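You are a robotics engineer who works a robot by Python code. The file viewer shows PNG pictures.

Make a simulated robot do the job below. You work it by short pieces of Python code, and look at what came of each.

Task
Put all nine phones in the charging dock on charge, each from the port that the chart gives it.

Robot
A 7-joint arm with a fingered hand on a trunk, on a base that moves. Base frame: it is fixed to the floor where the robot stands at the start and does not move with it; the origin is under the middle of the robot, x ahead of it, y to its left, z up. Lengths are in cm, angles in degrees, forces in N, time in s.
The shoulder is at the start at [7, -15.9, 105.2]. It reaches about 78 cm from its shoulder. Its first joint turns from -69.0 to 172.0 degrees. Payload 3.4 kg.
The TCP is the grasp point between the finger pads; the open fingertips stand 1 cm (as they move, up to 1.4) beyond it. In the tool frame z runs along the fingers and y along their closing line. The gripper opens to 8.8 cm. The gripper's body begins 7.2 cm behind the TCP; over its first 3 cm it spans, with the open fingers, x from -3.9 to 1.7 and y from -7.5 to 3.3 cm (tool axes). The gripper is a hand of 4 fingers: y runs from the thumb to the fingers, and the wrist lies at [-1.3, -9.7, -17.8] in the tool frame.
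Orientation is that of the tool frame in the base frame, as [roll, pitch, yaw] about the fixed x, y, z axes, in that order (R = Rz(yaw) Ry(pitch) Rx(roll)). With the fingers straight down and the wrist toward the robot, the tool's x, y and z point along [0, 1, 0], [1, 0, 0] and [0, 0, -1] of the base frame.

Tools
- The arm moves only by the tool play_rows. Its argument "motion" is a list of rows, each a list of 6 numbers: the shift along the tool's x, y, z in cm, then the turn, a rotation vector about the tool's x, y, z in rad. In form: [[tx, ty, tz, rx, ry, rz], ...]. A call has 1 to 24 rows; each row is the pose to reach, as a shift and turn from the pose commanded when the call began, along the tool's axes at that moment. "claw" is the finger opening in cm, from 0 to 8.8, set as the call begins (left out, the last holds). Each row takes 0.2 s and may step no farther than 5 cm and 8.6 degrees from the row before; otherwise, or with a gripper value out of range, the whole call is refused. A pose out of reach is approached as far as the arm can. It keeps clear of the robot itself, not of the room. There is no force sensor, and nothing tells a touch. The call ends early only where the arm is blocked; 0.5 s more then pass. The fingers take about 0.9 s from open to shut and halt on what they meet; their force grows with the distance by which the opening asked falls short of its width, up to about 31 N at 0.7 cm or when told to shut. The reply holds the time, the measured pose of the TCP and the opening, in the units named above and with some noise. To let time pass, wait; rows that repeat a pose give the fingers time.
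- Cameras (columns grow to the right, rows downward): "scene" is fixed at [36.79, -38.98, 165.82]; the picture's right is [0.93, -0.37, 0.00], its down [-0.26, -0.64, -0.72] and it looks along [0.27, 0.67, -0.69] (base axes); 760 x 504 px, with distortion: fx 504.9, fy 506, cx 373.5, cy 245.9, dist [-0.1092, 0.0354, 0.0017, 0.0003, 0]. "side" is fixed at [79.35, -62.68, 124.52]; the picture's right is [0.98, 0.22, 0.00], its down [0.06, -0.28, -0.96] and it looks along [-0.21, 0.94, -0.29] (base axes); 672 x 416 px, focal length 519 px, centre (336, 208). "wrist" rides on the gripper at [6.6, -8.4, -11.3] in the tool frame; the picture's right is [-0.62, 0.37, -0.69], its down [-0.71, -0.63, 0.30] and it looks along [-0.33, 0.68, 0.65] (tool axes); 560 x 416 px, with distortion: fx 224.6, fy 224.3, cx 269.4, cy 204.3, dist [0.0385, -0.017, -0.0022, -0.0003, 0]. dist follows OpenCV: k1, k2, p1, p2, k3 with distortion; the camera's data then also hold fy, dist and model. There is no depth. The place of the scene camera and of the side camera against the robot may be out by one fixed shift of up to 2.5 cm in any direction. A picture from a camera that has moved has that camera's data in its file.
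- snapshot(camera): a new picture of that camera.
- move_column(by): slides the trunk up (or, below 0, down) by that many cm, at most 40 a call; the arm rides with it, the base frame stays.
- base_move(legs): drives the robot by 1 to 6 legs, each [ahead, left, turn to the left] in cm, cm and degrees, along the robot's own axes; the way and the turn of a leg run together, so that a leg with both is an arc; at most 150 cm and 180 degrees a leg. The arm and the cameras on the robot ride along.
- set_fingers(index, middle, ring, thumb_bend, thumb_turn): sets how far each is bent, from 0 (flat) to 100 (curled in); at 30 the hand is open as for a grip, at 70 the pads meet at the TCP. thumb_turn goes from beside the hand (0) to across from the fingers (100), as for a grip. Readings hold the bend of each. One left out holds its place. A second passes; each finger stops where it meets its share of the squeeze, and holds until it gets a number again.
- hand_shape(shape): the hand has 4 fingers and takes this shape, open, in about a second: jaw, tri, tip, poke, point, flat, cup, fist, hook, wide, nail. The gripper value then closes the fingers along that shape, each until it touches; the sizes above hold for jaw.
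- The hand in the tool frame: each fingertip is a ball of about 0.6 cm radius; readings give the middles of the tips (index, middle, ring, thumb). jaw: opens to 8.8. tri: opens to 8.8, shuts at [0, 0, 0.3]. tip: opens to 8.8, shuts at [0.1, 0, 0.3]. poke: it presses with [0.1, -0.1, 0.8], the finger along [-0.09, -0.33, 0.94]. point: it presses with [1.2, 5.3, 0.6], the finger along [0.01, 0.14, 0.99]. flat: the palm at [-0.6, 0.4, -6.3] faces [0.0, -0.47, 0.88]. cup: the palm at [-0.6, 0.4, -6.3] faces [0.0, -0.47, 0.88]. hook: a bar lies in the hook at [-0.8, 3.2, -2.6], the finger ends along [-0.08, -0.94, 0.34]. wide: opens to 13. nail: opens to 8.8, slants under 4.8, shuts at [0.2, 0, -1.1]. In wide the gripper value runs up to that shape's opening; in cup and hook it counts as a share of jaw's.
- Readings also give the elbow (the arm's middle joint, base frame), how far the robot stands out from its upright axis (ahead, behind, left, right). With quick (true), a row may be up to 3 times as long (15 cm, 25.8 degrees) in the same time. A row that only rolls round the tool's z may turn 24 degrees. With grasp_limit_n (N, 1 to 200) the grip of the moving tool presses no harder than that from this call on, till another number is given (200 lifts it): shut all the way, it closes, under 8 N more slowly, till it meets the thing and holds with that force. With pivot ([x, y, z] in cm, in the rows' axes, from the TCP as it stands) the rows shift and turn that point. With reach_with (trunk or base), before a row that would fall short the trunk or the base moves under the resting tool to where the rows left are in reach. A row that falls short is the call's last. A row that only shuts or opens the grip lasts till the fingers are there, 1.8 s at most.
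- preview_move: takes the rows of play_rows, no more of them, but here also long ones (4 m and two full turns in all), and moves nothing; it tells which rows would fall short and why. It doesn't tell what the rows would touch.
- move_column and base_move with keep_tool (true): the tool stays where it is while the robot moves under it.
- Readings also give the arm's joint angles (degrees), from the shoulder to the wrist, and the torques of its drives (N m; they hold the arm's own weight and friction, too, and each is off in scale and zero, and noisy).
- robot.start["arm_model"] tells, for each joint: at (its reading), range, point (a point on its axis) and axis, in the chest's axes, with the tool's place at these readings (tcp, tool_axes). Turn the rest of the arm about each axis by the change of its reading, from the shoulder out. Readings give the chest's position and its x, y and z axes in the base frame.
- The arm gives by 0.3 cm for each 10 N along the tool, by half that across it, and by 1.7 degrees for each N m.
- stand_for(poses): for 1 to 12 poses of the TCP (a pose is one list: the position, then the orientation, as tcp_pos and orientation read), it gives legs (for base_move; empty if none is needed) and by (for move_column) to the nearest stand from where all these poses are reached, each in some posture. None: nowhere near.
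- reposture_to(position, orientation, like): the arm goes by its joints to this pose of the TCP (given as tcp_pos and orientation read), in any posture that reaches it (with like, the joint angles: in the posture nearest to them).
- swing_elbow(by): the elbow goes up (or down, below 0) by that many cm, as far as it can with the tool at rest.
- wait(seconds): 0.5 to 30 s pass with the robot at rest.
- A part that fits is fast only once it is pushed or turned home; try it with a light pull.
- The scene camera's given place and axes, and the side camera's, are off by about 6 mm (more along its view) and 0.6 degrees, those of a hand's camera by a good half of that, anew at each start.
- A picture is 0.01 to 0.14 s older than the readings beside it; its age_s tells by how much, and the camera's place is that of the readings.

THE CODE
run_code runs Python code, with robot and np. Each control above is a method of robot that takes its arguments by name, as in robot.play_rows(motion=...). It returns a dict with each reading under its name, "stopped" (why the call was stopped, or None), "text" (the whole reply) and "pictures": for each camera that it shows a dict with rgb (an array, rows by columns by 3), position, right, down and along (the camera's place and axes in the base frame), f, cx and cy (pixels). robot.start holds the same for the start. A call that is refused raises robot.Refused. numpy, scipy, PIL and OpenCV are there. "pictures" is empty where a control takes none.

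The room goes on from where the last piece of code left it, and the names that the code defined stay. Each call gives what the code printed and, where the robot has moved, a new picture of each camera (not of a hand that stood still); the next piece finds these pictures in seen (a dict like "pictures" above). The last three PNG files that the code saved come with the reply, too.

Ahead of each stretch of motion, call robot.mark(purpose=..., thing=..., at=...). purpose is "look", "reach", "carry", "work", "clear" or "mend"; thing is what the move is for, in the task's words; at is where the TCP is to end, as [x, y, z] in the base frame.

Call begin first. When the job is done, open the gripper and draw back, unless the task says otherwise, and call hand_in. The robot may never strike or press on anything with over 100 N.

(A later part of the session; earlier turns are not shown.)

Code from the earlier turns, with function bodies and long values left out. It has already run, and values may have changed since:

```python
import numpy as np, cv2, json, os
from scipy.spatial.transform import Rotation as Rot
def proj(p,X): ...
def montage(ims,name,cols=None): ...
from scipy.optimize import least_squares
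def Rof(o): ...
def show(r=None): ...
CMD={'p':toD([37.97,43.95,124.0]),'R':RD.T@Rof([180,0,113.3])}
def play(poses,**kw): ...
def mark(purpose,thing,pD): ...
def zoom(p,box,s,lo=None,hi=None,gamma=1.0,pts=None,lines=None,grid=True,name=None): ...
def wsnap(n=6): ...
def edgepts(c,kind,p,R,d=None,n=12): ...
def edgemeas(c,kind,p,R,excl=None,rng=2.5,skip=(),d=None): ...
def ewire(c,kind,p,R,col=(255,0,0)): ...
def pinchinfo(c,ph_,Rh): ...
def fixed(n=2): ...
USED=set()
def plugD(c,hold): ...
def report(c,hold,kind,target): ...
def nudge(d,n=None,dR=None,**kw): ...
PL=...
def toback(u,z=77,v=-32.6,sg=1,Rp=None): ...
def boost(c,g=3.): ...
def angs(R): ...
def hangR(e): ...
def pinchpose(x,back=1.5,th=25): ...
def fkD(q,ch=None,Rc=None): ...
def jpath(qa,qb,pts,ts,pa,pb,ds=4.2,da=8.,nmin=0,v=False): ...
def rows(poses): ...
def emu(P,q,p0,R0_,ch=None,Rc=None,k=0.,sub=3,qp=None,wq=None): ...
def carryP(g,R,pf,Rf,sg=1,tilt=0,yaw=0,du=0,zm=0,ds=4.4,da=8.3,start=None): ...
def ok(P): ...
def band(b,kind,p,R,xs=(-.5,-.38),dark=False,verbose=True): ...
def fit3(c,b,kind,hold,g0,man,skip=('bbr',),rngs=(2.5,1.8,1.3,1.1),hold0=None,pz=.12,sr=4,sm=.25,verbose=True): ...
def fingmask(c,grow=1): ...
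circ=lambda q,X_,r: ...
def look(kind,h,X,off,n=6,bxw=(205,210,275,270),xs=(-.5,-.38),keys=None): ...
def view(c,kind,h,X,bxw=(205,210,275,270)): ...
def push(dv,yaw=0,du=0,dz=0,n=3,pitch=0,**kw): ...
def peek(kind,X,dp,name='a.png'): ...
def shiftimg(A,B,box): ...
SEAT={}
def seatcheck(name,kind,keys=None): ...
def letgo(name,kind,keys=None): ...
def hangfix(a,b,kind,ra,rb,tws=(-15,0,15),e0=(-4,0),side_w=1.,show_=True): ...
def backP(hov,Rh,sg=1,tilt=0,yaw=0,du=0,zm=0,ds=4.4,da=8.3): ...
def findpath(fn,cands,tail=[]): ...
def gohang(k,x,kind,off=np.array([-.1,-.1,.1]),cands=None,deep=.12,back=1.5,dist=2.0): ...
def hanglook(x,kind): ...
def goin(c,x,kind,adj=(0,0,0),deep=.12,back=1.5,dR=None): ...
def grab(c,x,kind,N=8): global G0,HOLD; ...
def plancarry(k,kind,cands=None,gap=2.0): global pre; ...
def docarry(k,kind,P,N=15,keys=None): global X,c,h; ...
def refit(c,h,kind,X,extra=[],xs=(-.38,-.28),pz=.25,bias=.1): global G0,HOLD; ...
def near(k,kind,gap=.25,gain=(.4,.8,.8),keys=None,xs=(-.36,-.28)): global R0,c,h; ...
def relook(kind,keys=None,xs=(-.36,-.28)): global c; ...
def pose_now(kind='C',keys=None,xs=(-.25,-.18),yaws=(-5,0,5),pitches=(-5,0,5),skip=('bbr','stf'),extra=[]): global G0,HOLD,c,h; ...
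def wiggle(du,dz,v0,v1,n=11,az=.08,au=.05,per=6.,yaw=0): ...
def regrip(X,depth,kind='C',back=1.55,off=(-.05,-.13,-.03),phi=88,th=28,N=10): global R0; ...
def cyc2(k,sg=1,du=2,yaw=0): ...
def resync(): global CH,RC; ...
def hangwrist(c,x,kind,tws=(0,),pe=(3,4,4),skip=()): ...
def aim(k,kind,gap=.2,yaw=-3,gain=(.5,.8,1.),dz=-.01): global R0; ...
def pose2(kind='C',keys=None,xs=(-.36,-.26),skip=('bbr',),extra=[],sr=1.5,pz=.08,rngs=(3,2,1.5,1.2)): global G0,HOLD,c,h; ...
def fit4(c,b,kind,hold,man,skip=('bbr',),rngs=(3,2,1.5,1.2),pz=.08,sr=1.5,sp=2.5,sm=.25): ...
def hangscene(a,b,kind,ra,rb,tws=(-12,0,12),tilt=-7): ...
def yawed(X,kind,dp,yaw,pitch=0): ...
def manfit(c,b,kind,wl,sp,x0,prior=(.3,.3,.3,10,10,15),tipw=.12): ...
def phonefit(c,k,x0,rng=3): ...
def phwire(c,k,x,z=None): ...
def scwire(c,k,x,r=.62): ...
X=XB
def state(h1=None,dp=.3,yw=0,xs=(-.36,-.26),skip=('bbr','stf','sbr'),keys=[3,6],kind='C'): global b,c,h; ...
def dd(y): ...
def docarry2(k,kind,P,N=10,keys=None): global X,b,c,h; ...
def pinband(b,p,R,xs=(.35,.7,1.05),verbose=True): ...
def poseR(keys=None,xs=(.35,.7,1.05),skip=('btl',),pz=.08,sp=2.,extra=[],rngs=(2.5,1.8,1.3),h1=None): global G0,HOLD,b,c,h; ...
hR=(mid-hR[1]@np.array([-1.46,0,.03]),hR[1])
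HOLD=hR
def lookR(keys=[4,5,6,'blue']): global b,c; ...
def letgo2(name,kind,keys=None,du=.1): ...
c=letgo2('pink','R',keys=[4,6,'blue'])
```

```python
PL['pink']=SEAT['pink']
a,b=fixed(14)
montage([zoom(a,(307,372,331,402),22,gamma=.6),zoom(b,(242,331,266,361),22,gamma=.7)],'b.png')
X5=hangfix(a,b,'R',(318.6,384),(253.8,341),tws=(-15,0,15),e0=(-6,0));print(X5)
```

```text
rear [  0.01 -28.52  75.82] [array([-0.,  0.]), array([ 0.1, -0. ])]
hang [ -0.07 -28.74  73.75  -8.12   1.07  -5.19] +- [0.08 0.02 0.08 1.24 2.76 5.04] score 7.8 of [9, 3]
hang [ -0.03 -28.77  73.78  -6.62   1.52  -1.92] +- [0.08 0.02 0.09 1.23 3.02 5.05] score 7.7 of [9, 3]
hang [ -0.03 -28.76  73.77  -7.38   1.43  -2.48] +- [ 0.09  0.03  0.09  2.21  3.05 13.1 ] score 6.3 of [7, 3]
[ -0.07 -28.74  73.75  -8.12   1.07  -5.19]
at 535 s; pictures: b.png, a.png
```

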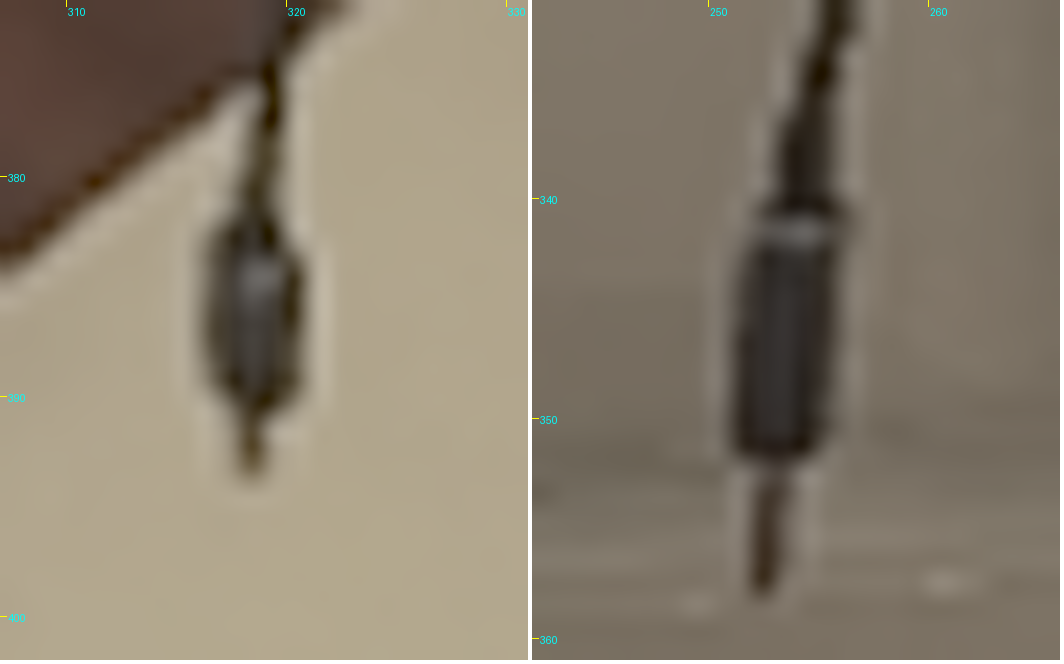

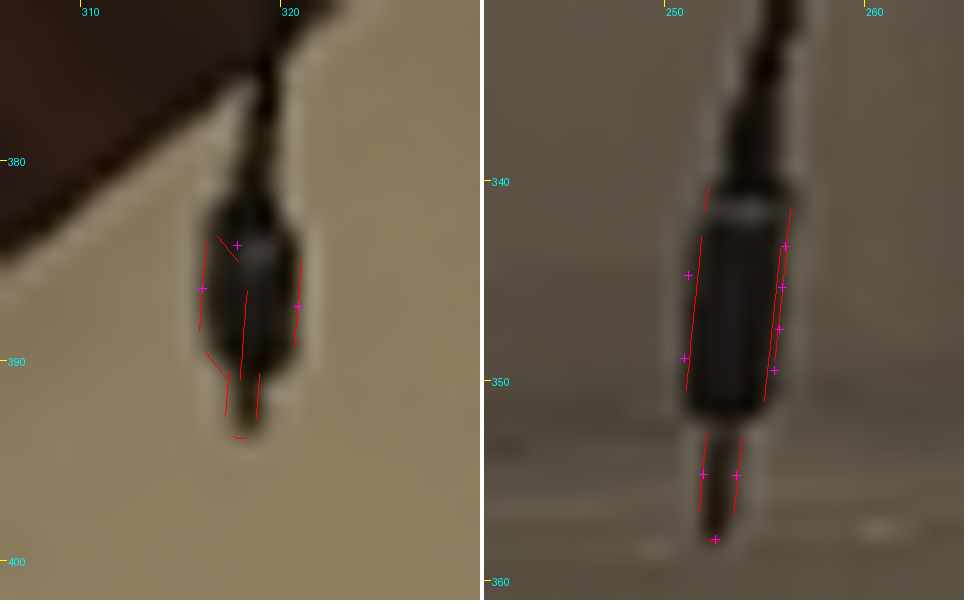

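```python
X5=np.array([0.0,-28.75,73.82,-7.,0,0])
c=gohang(5,X5,'R',off=np.array([.0,.14,-.25]),deep=0,dist=2.2,back=1.55,cands=[(1,0,0,1),(1,5,18,1),(1,0,20,0),(1,10,20,2),(1,0,-15,0)])
```

```text
(1, 0, 0, 1) 22 OK
t 540.6 tcpD [ -0.   -30.92  76.08] ori [-179.7, 57.9, -158.3] open 2.46 stopped None 
 q [135.2, 137.3, 23.7, 86.9, 133.5, 54.6, 2.1] tau [0.18, -6.58, 3.73, 1.44, 0.35, 0.18, -0.18] 
 tips [[-0.02, 1.68, 0.32], [-0.73, -0.44, -3.94], [-2.09, -0.59, -4.65], [0.15, -1.65, 0.24]] bend [60.0, 93.0, 95.0, 59.0, 100.0] elbow [ -1.2  -68.06 101.97] chest [-0.99, 33.76, 118.04]
tips [[ -1.76 -30.75  75.65]
 [  1.57 -30.91  75.57]] cmd off [ 0.02  0.06 -0.29]
at 541 s; pictures: scene, wrist, side, a.png
```

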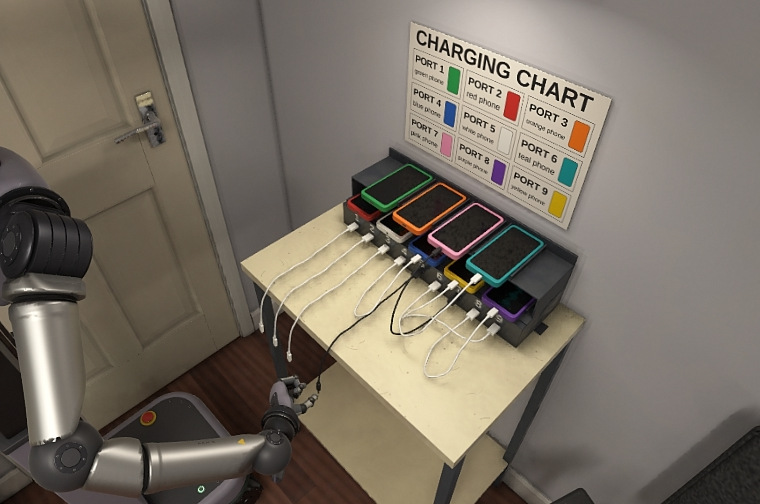

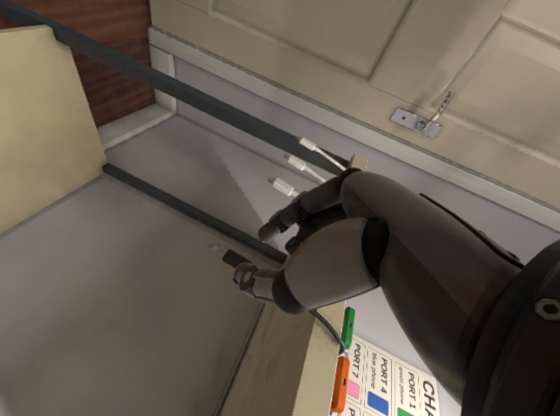

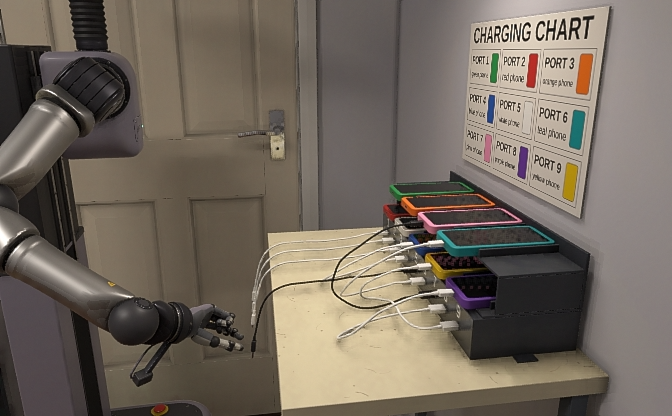

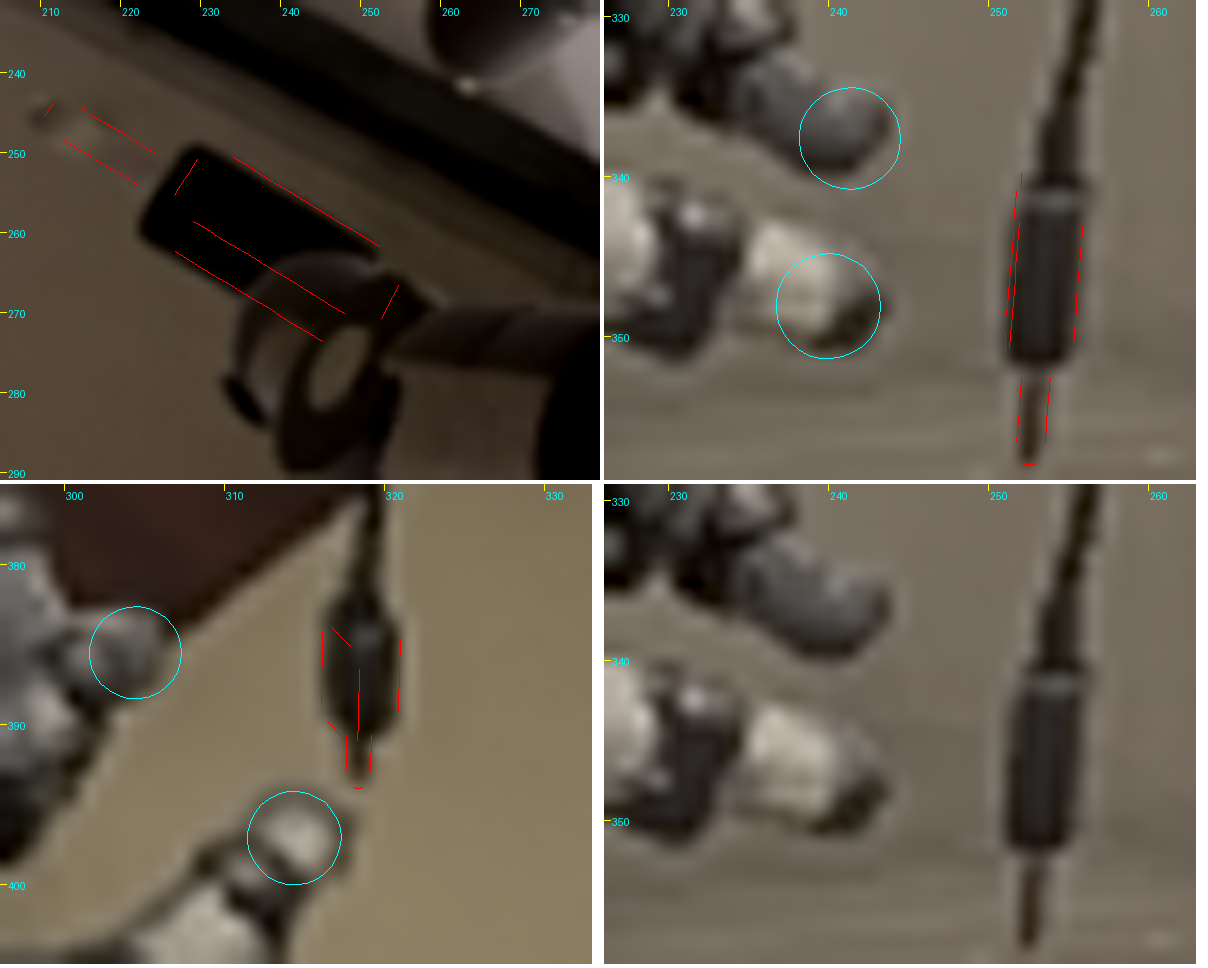

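```python
X5=np.array([0.0,-28.77,73.72,-7.,0,0])
c=goin(c,X5,'R',deep=0,adj=(-.05,-.05,-.05),back=1.55)
def hangR_fit(c,x):
    cw=wsnap(12);cw['tcp']=c['tcp'];cb=boost(cw);ex=fingmask(cw);y=x.copy();y0=y.copy()
    for rg in(4,3,2,1.3):
        M=edgemeas(cb,'R',y[:3],hangR(y[3:6]),ex,rg,('btl',))
        def f(y):
            E=edgepts(cb,'R',y[:3],hangR(y[3:6]))
            return np.r_[[((proj(cb,E[m[0]][m[1]]).mean(0)-m[2])@m[3])/m[4] if m[0] in E else 0 for m in M],(y-y0)/[.2,.03,.2,1,3,4]]
        s=least_squares(f,y,loss='soft_l1');y=s.x
    print(y,[(m[0],round(float(e*m[4]),1)) for m,e in zip(M,s.fun)]);print('tips in plug',(c['tp']-y[:3])@hangR(y[3:]))
    zoom(cw,(205,218,285,275),11,lo=12,hi=90,lines=ewire(cw,'R',y[:3],hangR(y[3:])),pts=[m[2] for m in M],name='b.png');return y
X5=hangR_fit(c,X5)
```

```text
move [ 0.05  2.2  -0.4 ]
tips [[ -1.66 -28.41  75.3 ]
 [  1.67 -28.57  75.21]] cmd off [ 0.07  0.2  -0.24]
[  0.14 -28.77  73.68  -7.29   0.23   2.5 ] [('bbl', -0.2), ('bbl', -0.1), ('bbl', 0.2), ('btr', 0.0), ('btr', 0.1), ('btr', 0.4), ('btf', 0.2), ('btb', -0.1), ('sl', 0.6), ('sr', -0.3), ('sr', -0.1), ('sf', 0.3)]
tips in plug [[-1.65 -1.79 -0.23]
 [-1.55  1.53  0.07]]
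at 542 s; pictures: scene, wrist, side, a.png, b.png
```

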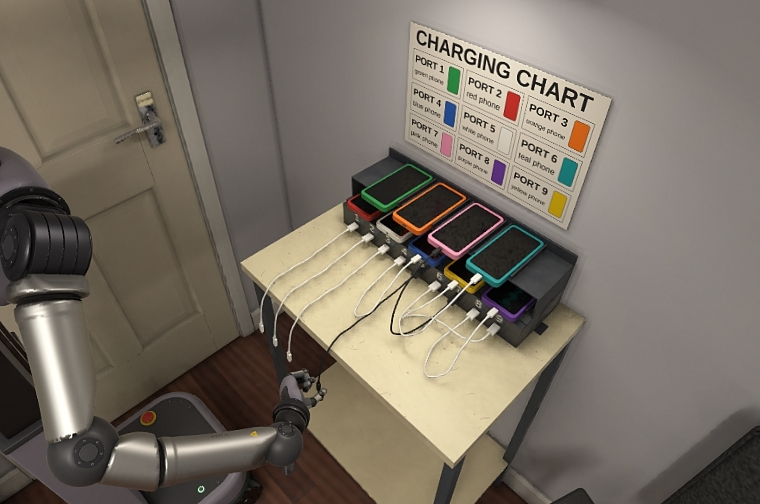

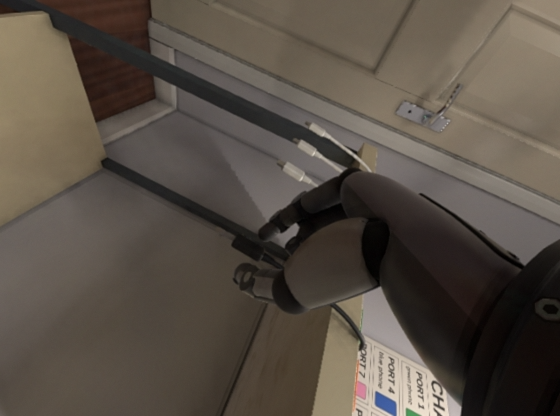

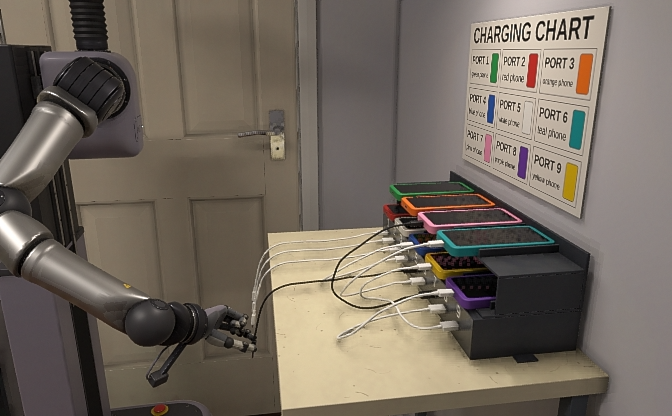

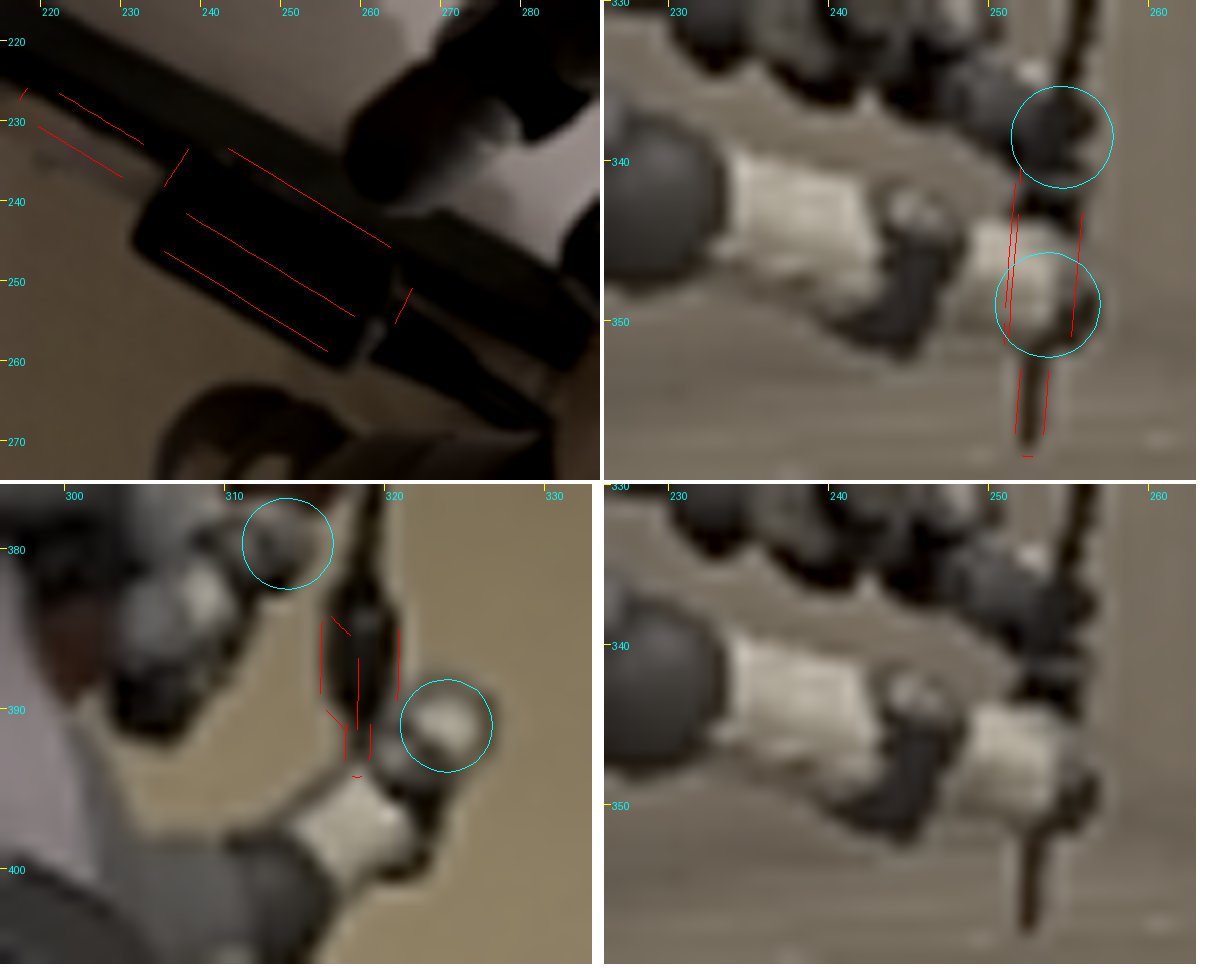

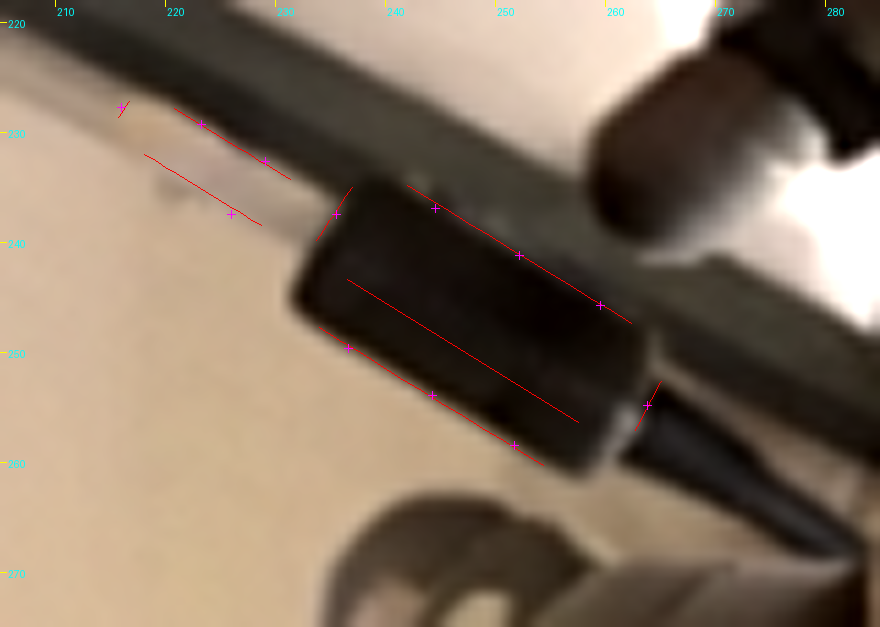

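```python
c=grab(c,X5,'R',N=8)
cw=wsnap(12);cw['tcp']=c['tcp'];cb=boost(cw)
h1=(HOLD[0]+HOLD[1]@np.array([.05,.15,0]),HOLD[1]@Rof([0,0,2]))
h=fit4(cb,c['side'],'R',h1,[],skip=('btl',),pz=.03,sr=2,sp=1.5,rngs=(4,3,2,1.3));print(pinchinfo(c,*h),np.degrees(Rot.from_matrix(HOLD[1].T@h[1]).as_rotvec()))
zoom(cw,(205,220,285,275),11,lo=12,hi=90,lines=ewire(cw,'R',*plugD(cw,h)),pts=[m[2] for m in cb['M']],name='b.png')
```

```text
t 543.6 tcpD [  0.   -28.78  75.53] ori [-179.5, 57.9, -158.0] open 0.8 stopped None 
 q [140.5, 135.6, 20.2, 83.9, 132.9, 53.9, 3.4] tau [0.57, -6.77, 3.92, 1.74, 0.37, 0.17, -0.16] 
 tips [[0.26, 0.69, 0.3], [-0.72, -0.3, -4.52], [-2.04, -0.61, -5.1], [-0.01, -1.08, 0.18]] bend [69.0, 97.0, 99.0, 66.0, 100.0] elbow [ -1.18 -66.03 101.03] chest [-0.99, 33.76, 118.04]
tips [[ -0.66 -28.59  75.07]
 [  1.11 -28.55  75.36]] cmd off [ 0.08  0.19 -0.26]
[[-1.39 -0.8  -0.03]
 [-1.7   0.96  0.04]]
d [-0.04  0.23 -0.   -0.19 -0.2  -9.07] side [] [('bbl', -0.3), ('bbl', 1.1), ('btr', 0.8), ('btf', 0.0), ('sr', -0.9)]
[[-1.29 -1.12 -0.03]
 [-1.81  0.59  0.05]] [-0.19 -0.21 -7.07]
at 544 s; pictures: scene, wrist, side, a.png, b.png
```

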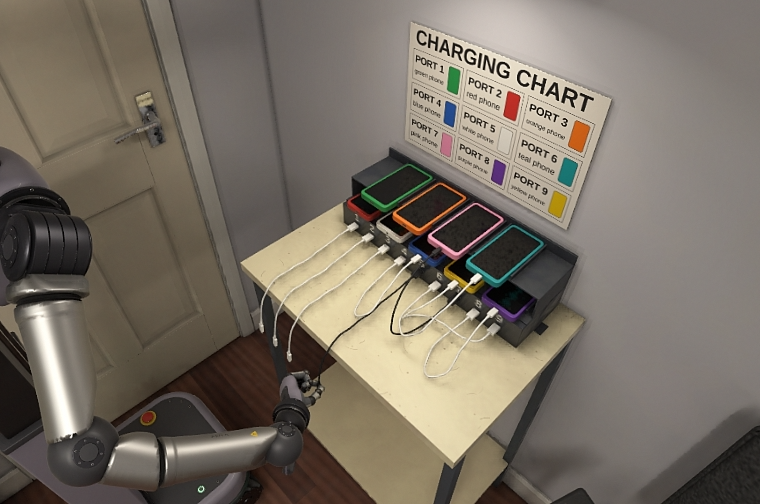

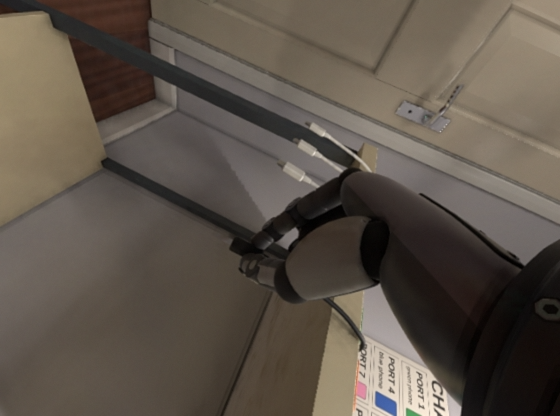

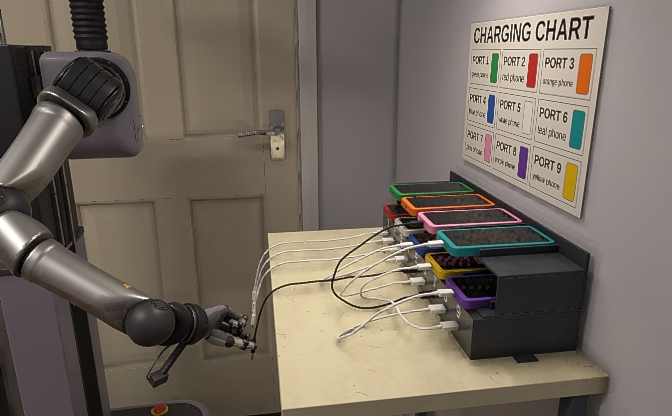

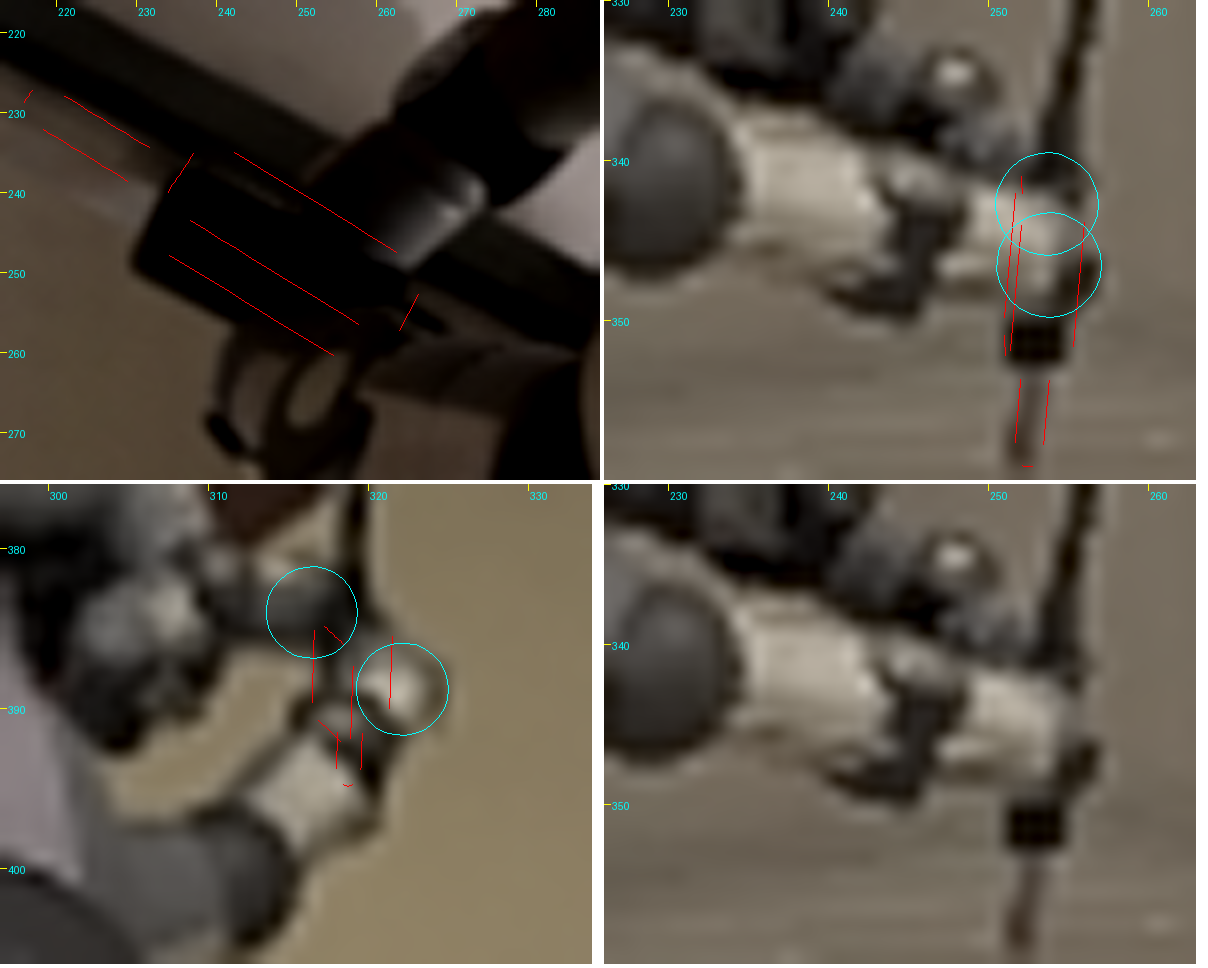

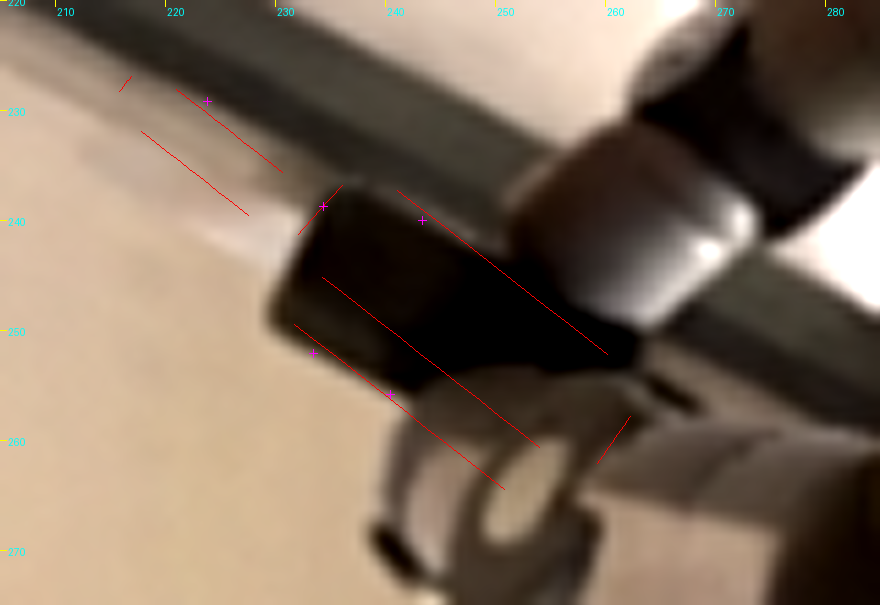

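```python
HOLD=hR;G0=pinchinfo(c,*HOLD)
P=plancarry(5,'R',cands=[(1,0,0,0),(1,0,0,1),(1,5,18,1),(1,0,20,0),(1,10,20,2),(1,0,-15,0)])
if P: print(np.array([p for p,R in P]))
```

```text
(1, 0, 0, 0) 22 OK
[[ -0.05 -29.51  79.71]
 [ -0.05 -29.56  81.21]
 [ -0.05 -29.59  82.17]
 [ -0.05 -29.6   83.05]
 [ -0.05 -29.58  84.22]
 [ -0.05 -29.45  85.51]
 [ -0.05 -29.23  86.82]
 [ -0.05 -28.94  88.09]
 [ -0.05 -28.59  89.24]
 [ -0.14 -28.11  90.29]
 [ -0.49 -27.3   91.38]
 [ -1.04 -26.23  92.4 ]
 [ -1.73 -24.99  93.26]
 [ -2.48 -23.69  93.84]
 [ -3.33 -22.38  94.09]
 [ -4.71 -21.04  94.25]
 [ -6.4  -19.56  94.39]
 [ -8.   -17.87  94.49]
 [ -9.14 -15.87  94.55]
 [ -9.48 -13.46  94.54]
 [ -9.48  -9.86  93.79]
 [ -9.48  -5.42  92.56]]
at 544 s; pictures: scene, wrist, side
```

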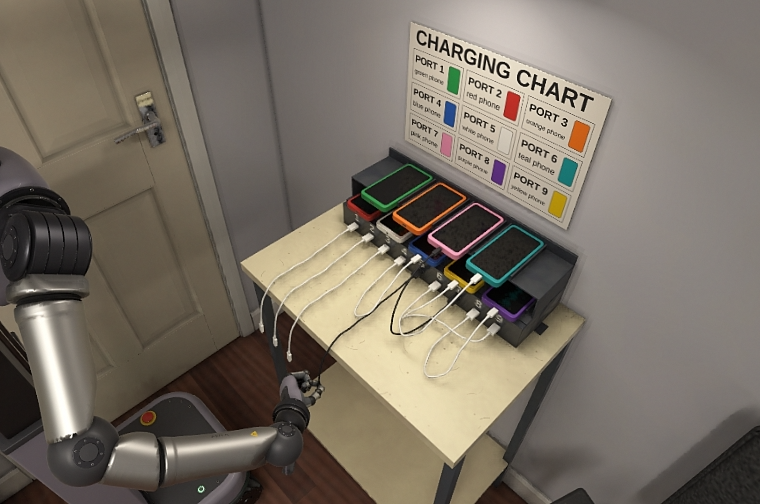

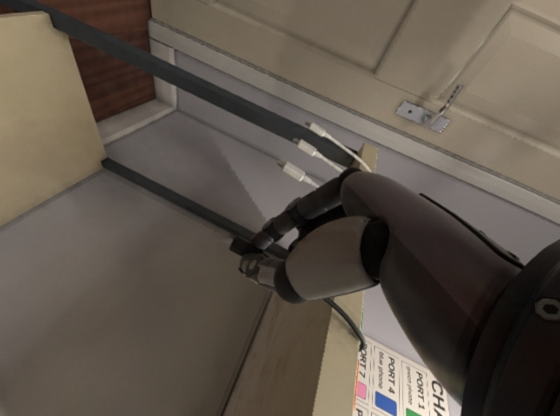

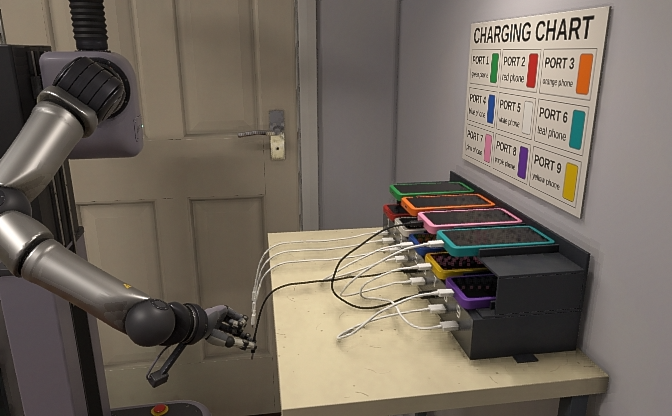

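```python
docarry2(5,'R',P,N=10,keys=[1,2,3,4,'blue'])
```

```text
t 549.3 tcpD [-9.15 -5.73 92.28] ori [177.3, -25.2, 18.0] open 0.76 stopped None 
 q [103.5, 44.0, 52.0, 91.5, 57.3, 83.4, -19.9] tau [13.98, -0.82, 4.35, -1.57, -0.49, 0.34, -0.12] 
 tips [[0.26, 0.69, 0.3], [-0.69, -0.16, -4.92], [-2.15, -0.34, -5.51], [0.22, -0.86, 0.1]] bend [70.0, 100.0, 100.0, 66.0, 100.0] elbow [ -4.39 -34.24 120.82] chest [-0.92, 33.74, 117.41]
loc +- [0.01 0.01 0.01] pts 1/4 edges 52/52 | tcp [-9.26 -5.89 92.13] off [ 0.22 -0.47 -0.43] [ 0.05 -0.35 -0.31]
with plugs 32 shift [0.01 0.   0.  ] +- [0.01 0.01 0.01] off [ 0.21 -0.47 -0.44]
tip-target [ 0.23 -2.67 -0.39] roll,pitch(down+),yaw [-0.31 -0.06 -0.3 ]
at 549 s; pictures: scene, wrist, side, a.png
```

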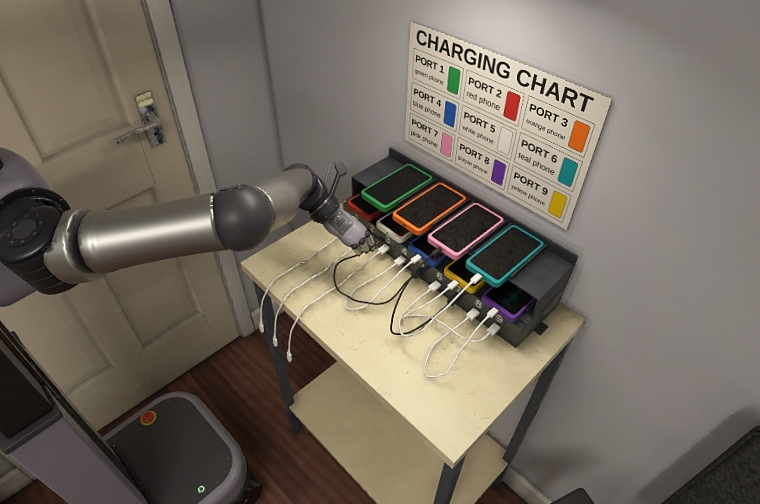

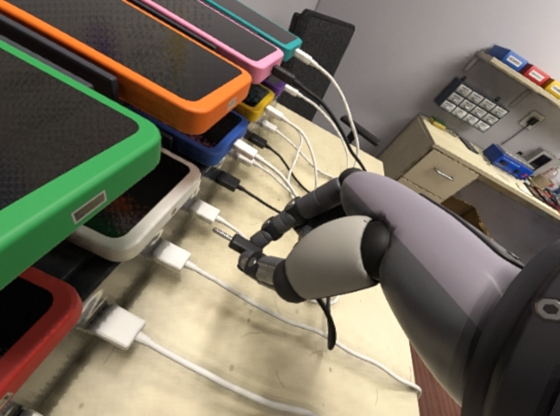

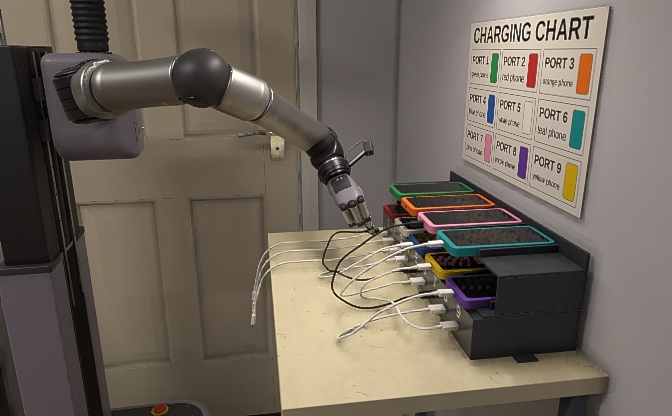

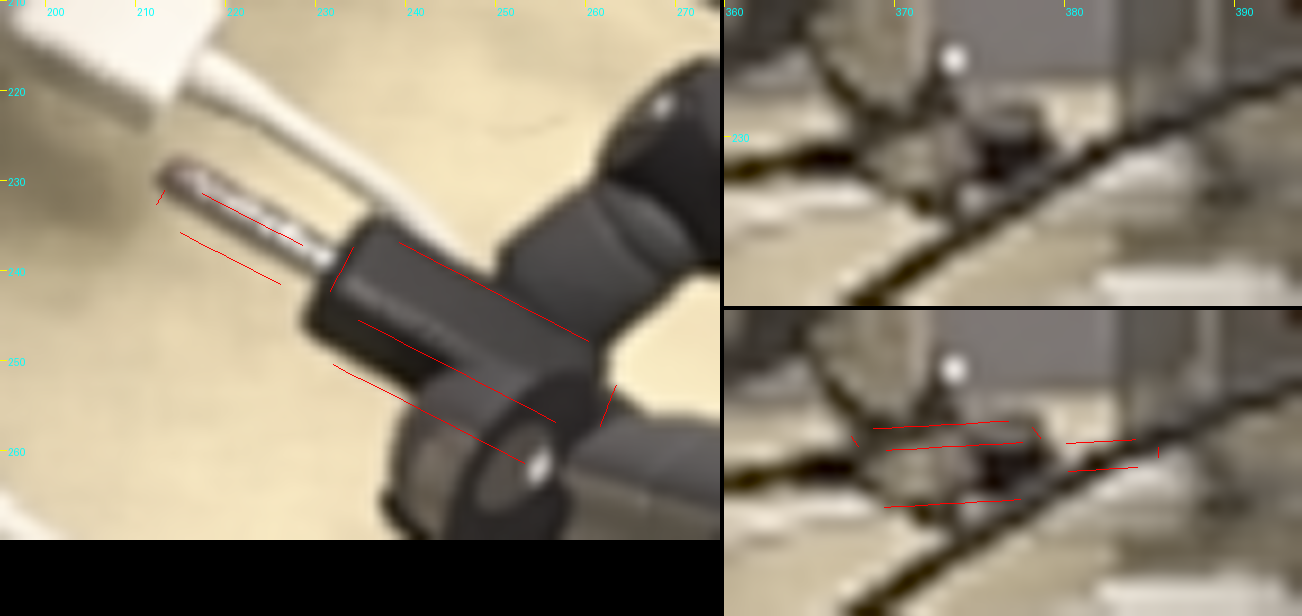

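```python
am=robot.start['arm_model'];print([ (j['at'],j['range']) for j in (am['joints'] if isinstance(am,dict) and 'joints' in am else [])] or str(am)[:600])
h1=(h[0]+h[1]@np.array([.1,-.15,0.03]),h[1]@Rof([0,0,-3]))
h=fit4(c,b,'R',h1,[],skip=('btl',),pz=.04,sr=2,sp=2,rngs=(2.5,1.8,1.3));report(c,h,'R',X);print(pinchinfo(c,*h));view(c,'R',h,X,bxw=(195,210,275,270))
uv=proj(b,X)[0];uw=proj(c,X)[0];print(X,uv,uw)
montage([zoom(b,(uv[0]-12,uv[1]-12,uv[0]+12,uv[1]+12),24,gamma=.8,lines=[circ(b,X,.03)]),zoom(c,(uw[0]-18,uw[1]-18,uw[0]+18,uw[1]+18),16,lines=[circ(c,X,.05)])],'b.png')
```

```text
{'at': [148.4, 11.74, 80.14, 99.65, 109.95, 81.66, -95.34], 'range': [[-66.0, 170.0], [-23.0, 147.0], [-147.0, 147.0], [2.0, 144.0], [-164.0, 164.0], [-115.0, 115.0], [-172.0, 172.0]], 'point': [[6.97, -9.16, 0.03], [6.97, -15.83, 0.04], [11.27, -17.53, 7.04], [22.03, -18.76, 23.6], [25.1, -9.65, 25.42], [28.31, 9.93, 24.23], [31.62, 9.92, 19.83]], 'axis': [[0.0, -1.0, 0.0005], [0.8519, -0.0002, -0.5237], [0.5127, -0.2031, 0.8342], [-0.8211, 0.168, 0.5456], [0.1614, 0.985, -0.0603], [-0.7948, 0.0935, -0.5996], [0.6022, -0.0004, -0.7983]], 'slides': [False, False, False, False, False, False, Fa
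d [-0.01  0.04  0.01  0.6  -1.14  0.16] side [] [('bbl', 0.2), ('bbl', 0.3), ('btr', -0.1), ('btr', -0.3), ('btf', 0.0), ('sl', 0.3), ('sl', 0.3), ('sr', -0.4), ('sr', -0.3), ('sf', 0.0)]
tip-target [ 0.4  -2.58 -0.29] roll,pitch(down+),yaw [ 0.29 -1.22 -3.14]
[[-1.58 -0.83  0.15]
 [-1.66  0.73  0.24]]
[-9.61 -0.   92.19] [398.68 227.35] [173.36 211.56]
at 549 s; pictures: a.png, b.png
```

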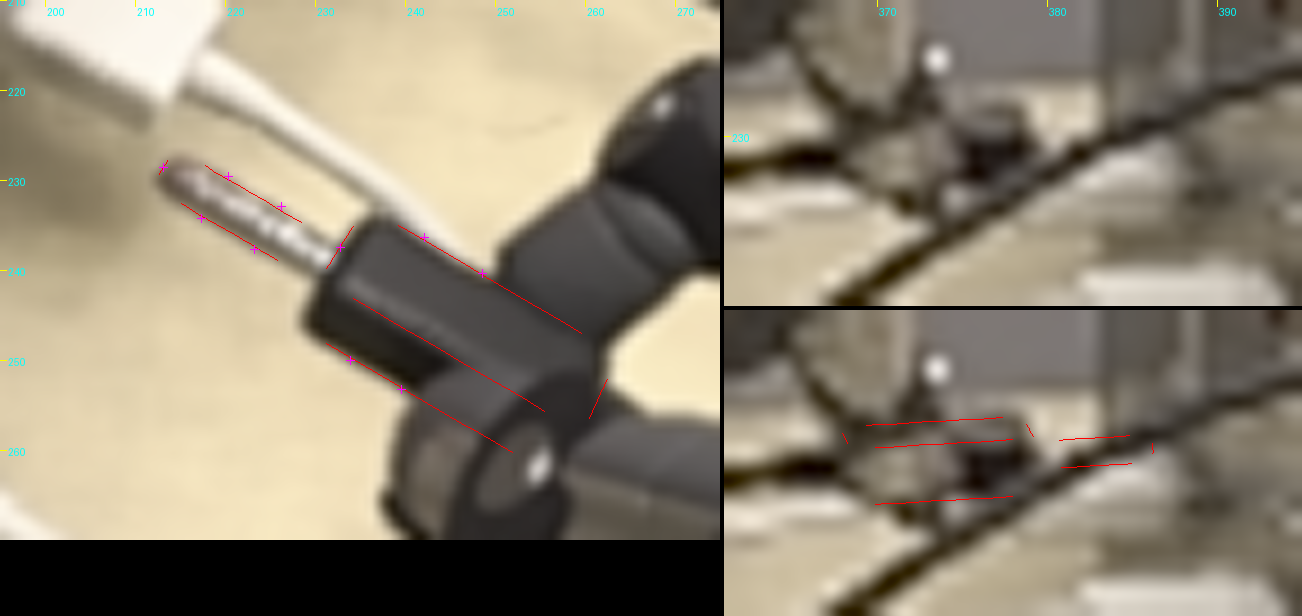

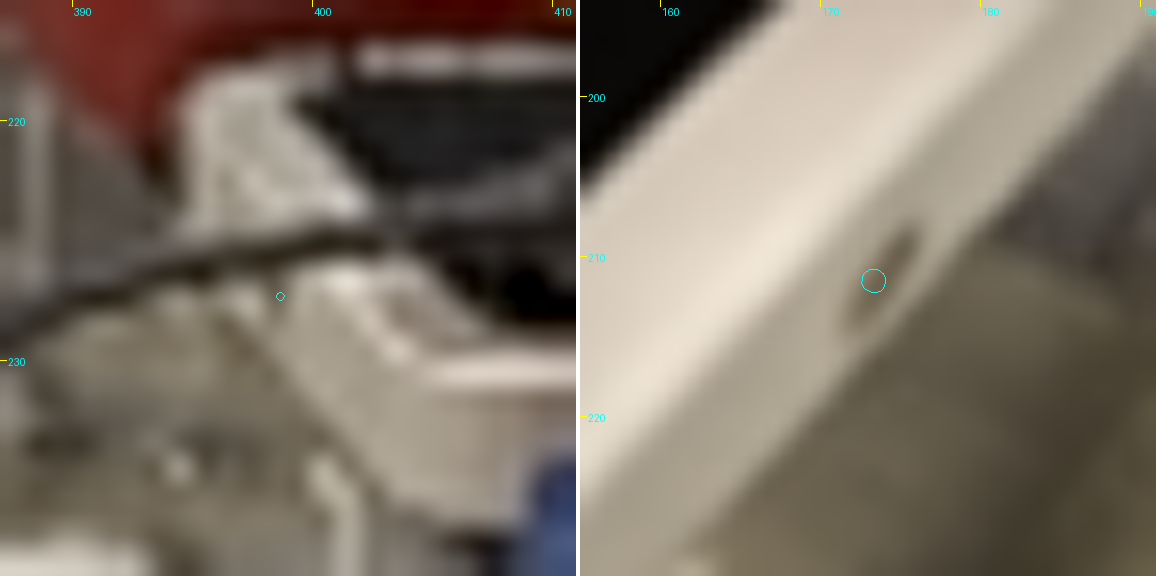

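```python
HOLD=h;G0=pinchinfo(c,*h);h5=h
aim(5,'R',gap=.7,yaw=-1.5,gain=(.5,.8,1.),dz=-.05);show();poseR(keys=[2,3,4,'blue'],xs=(),pz=.03)
```

```text
move [-0.31  1.88  0.29]
t 550.5 tcpD [-9.72 -3.5  92.58] ori [177.4, -24.3, 19.6] open 0.76 stopped None 
 q [102.6, 40.6, 52.9, 85.1, 59.3, 81.1, -24.8] tau [14.16, -1.5, 4.7, -2.22, -0.36, 0.13, -0.2] 
 tips [[0.26, 0.69, 0.3], [-0.69, -0.16, -4.92], [-2.15, -0.34, -5.51], [0.22, -0.86, 0.1]] bend [70.0, 100.0, 100.0, 66.0, 100.0] elbow [ -5.54 -33.55 120.86] chest [-0.91, 33.76, 117.41]
loc +- [0.02 0.02 0.03] pts 1/1 edges 44/44 | tcp [-9.79 -3.64 92.5 ] off [-0.   -0.1  -0.36] [ 0.15 -0.02 -0.12]
with plugs 30 shift [ 0. -0. -0.] +- [0.01 0.01 0.01] off [-0.   -0.1  -0.36]
same hold: tip-target [-0.23 -0.33  0.03] roll,pitch(down+),yaw [ 0.46 -0.35 -1.33]
d [ 0.   -0.01  0.    0.35 -0.09  1.84] side [] [('bbl', 0.2), ('bbl', 0.0), ('btr', -0.1), ('btr', -0.2), ('btf', 0.1), ('sl', -0.3), ('sl', -0.3), ('sr', 0.5), ('sr', 0.3), ('sf', 0.1)]
pinch [[-1.61 -0.81  0.16]
 [-1.64  0.75  0.23]]
tip-target [-0.31 -0.33  0.04] roll,pitch(down+),yaw [ 0.8  -0.46  0.51]
at 550 s; pictures: scene, wrist, side, a.png
```

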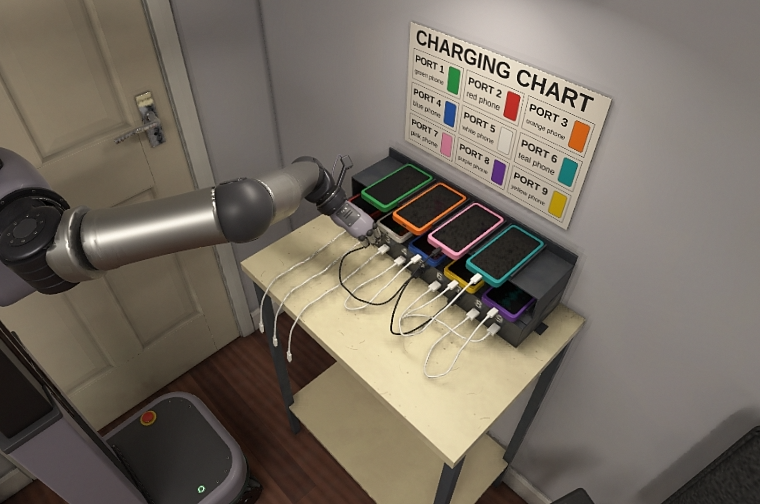

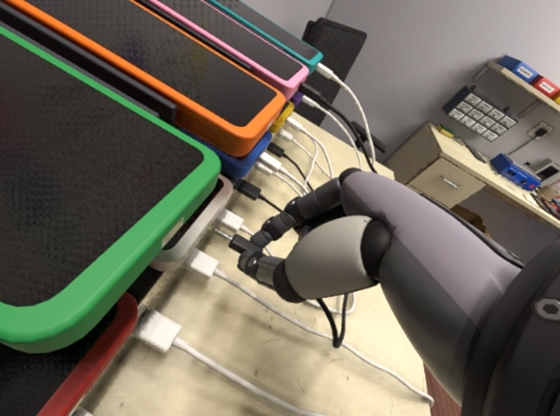

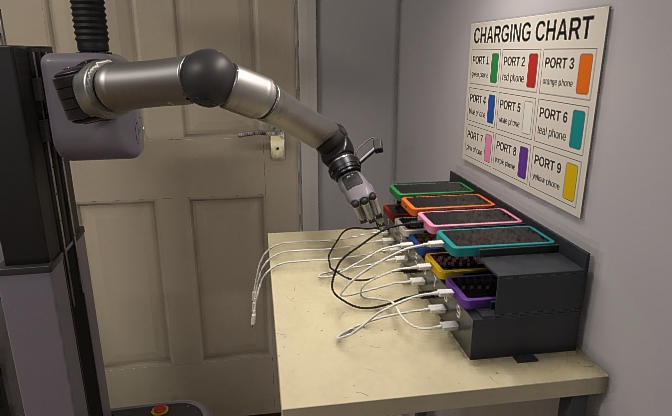

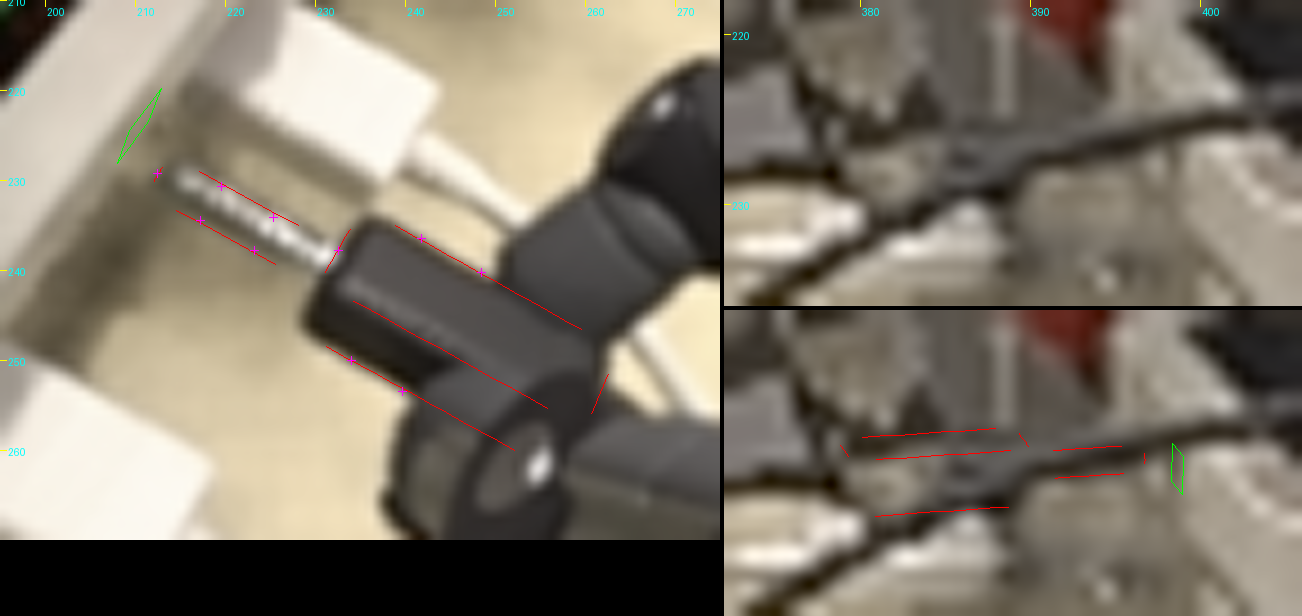

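```python
h=h5;HOLD=h5;nudge([.15,.17,0]);lookR(keys=[2,3,4,'blue'])
```

```text
loc +- [0.02 0.01 0.02] pts 1/1 edges 39/39 | tcp [-9.73 -3.38 92.5 ] off [-0.09 -0.02 -0.36] [ 0.23 -0.04 -0.09]
same hold tip-target [-0.17 -0.08  0.04] roll,pitch(down+),yaw [ 0.45 -0.39 -1.29]
tips [[ -9.01  -3.06  92.36]
 [-10.57  -3.1   92.46]]
at 551 s; pictures: scene, wrist, side, a.png
```

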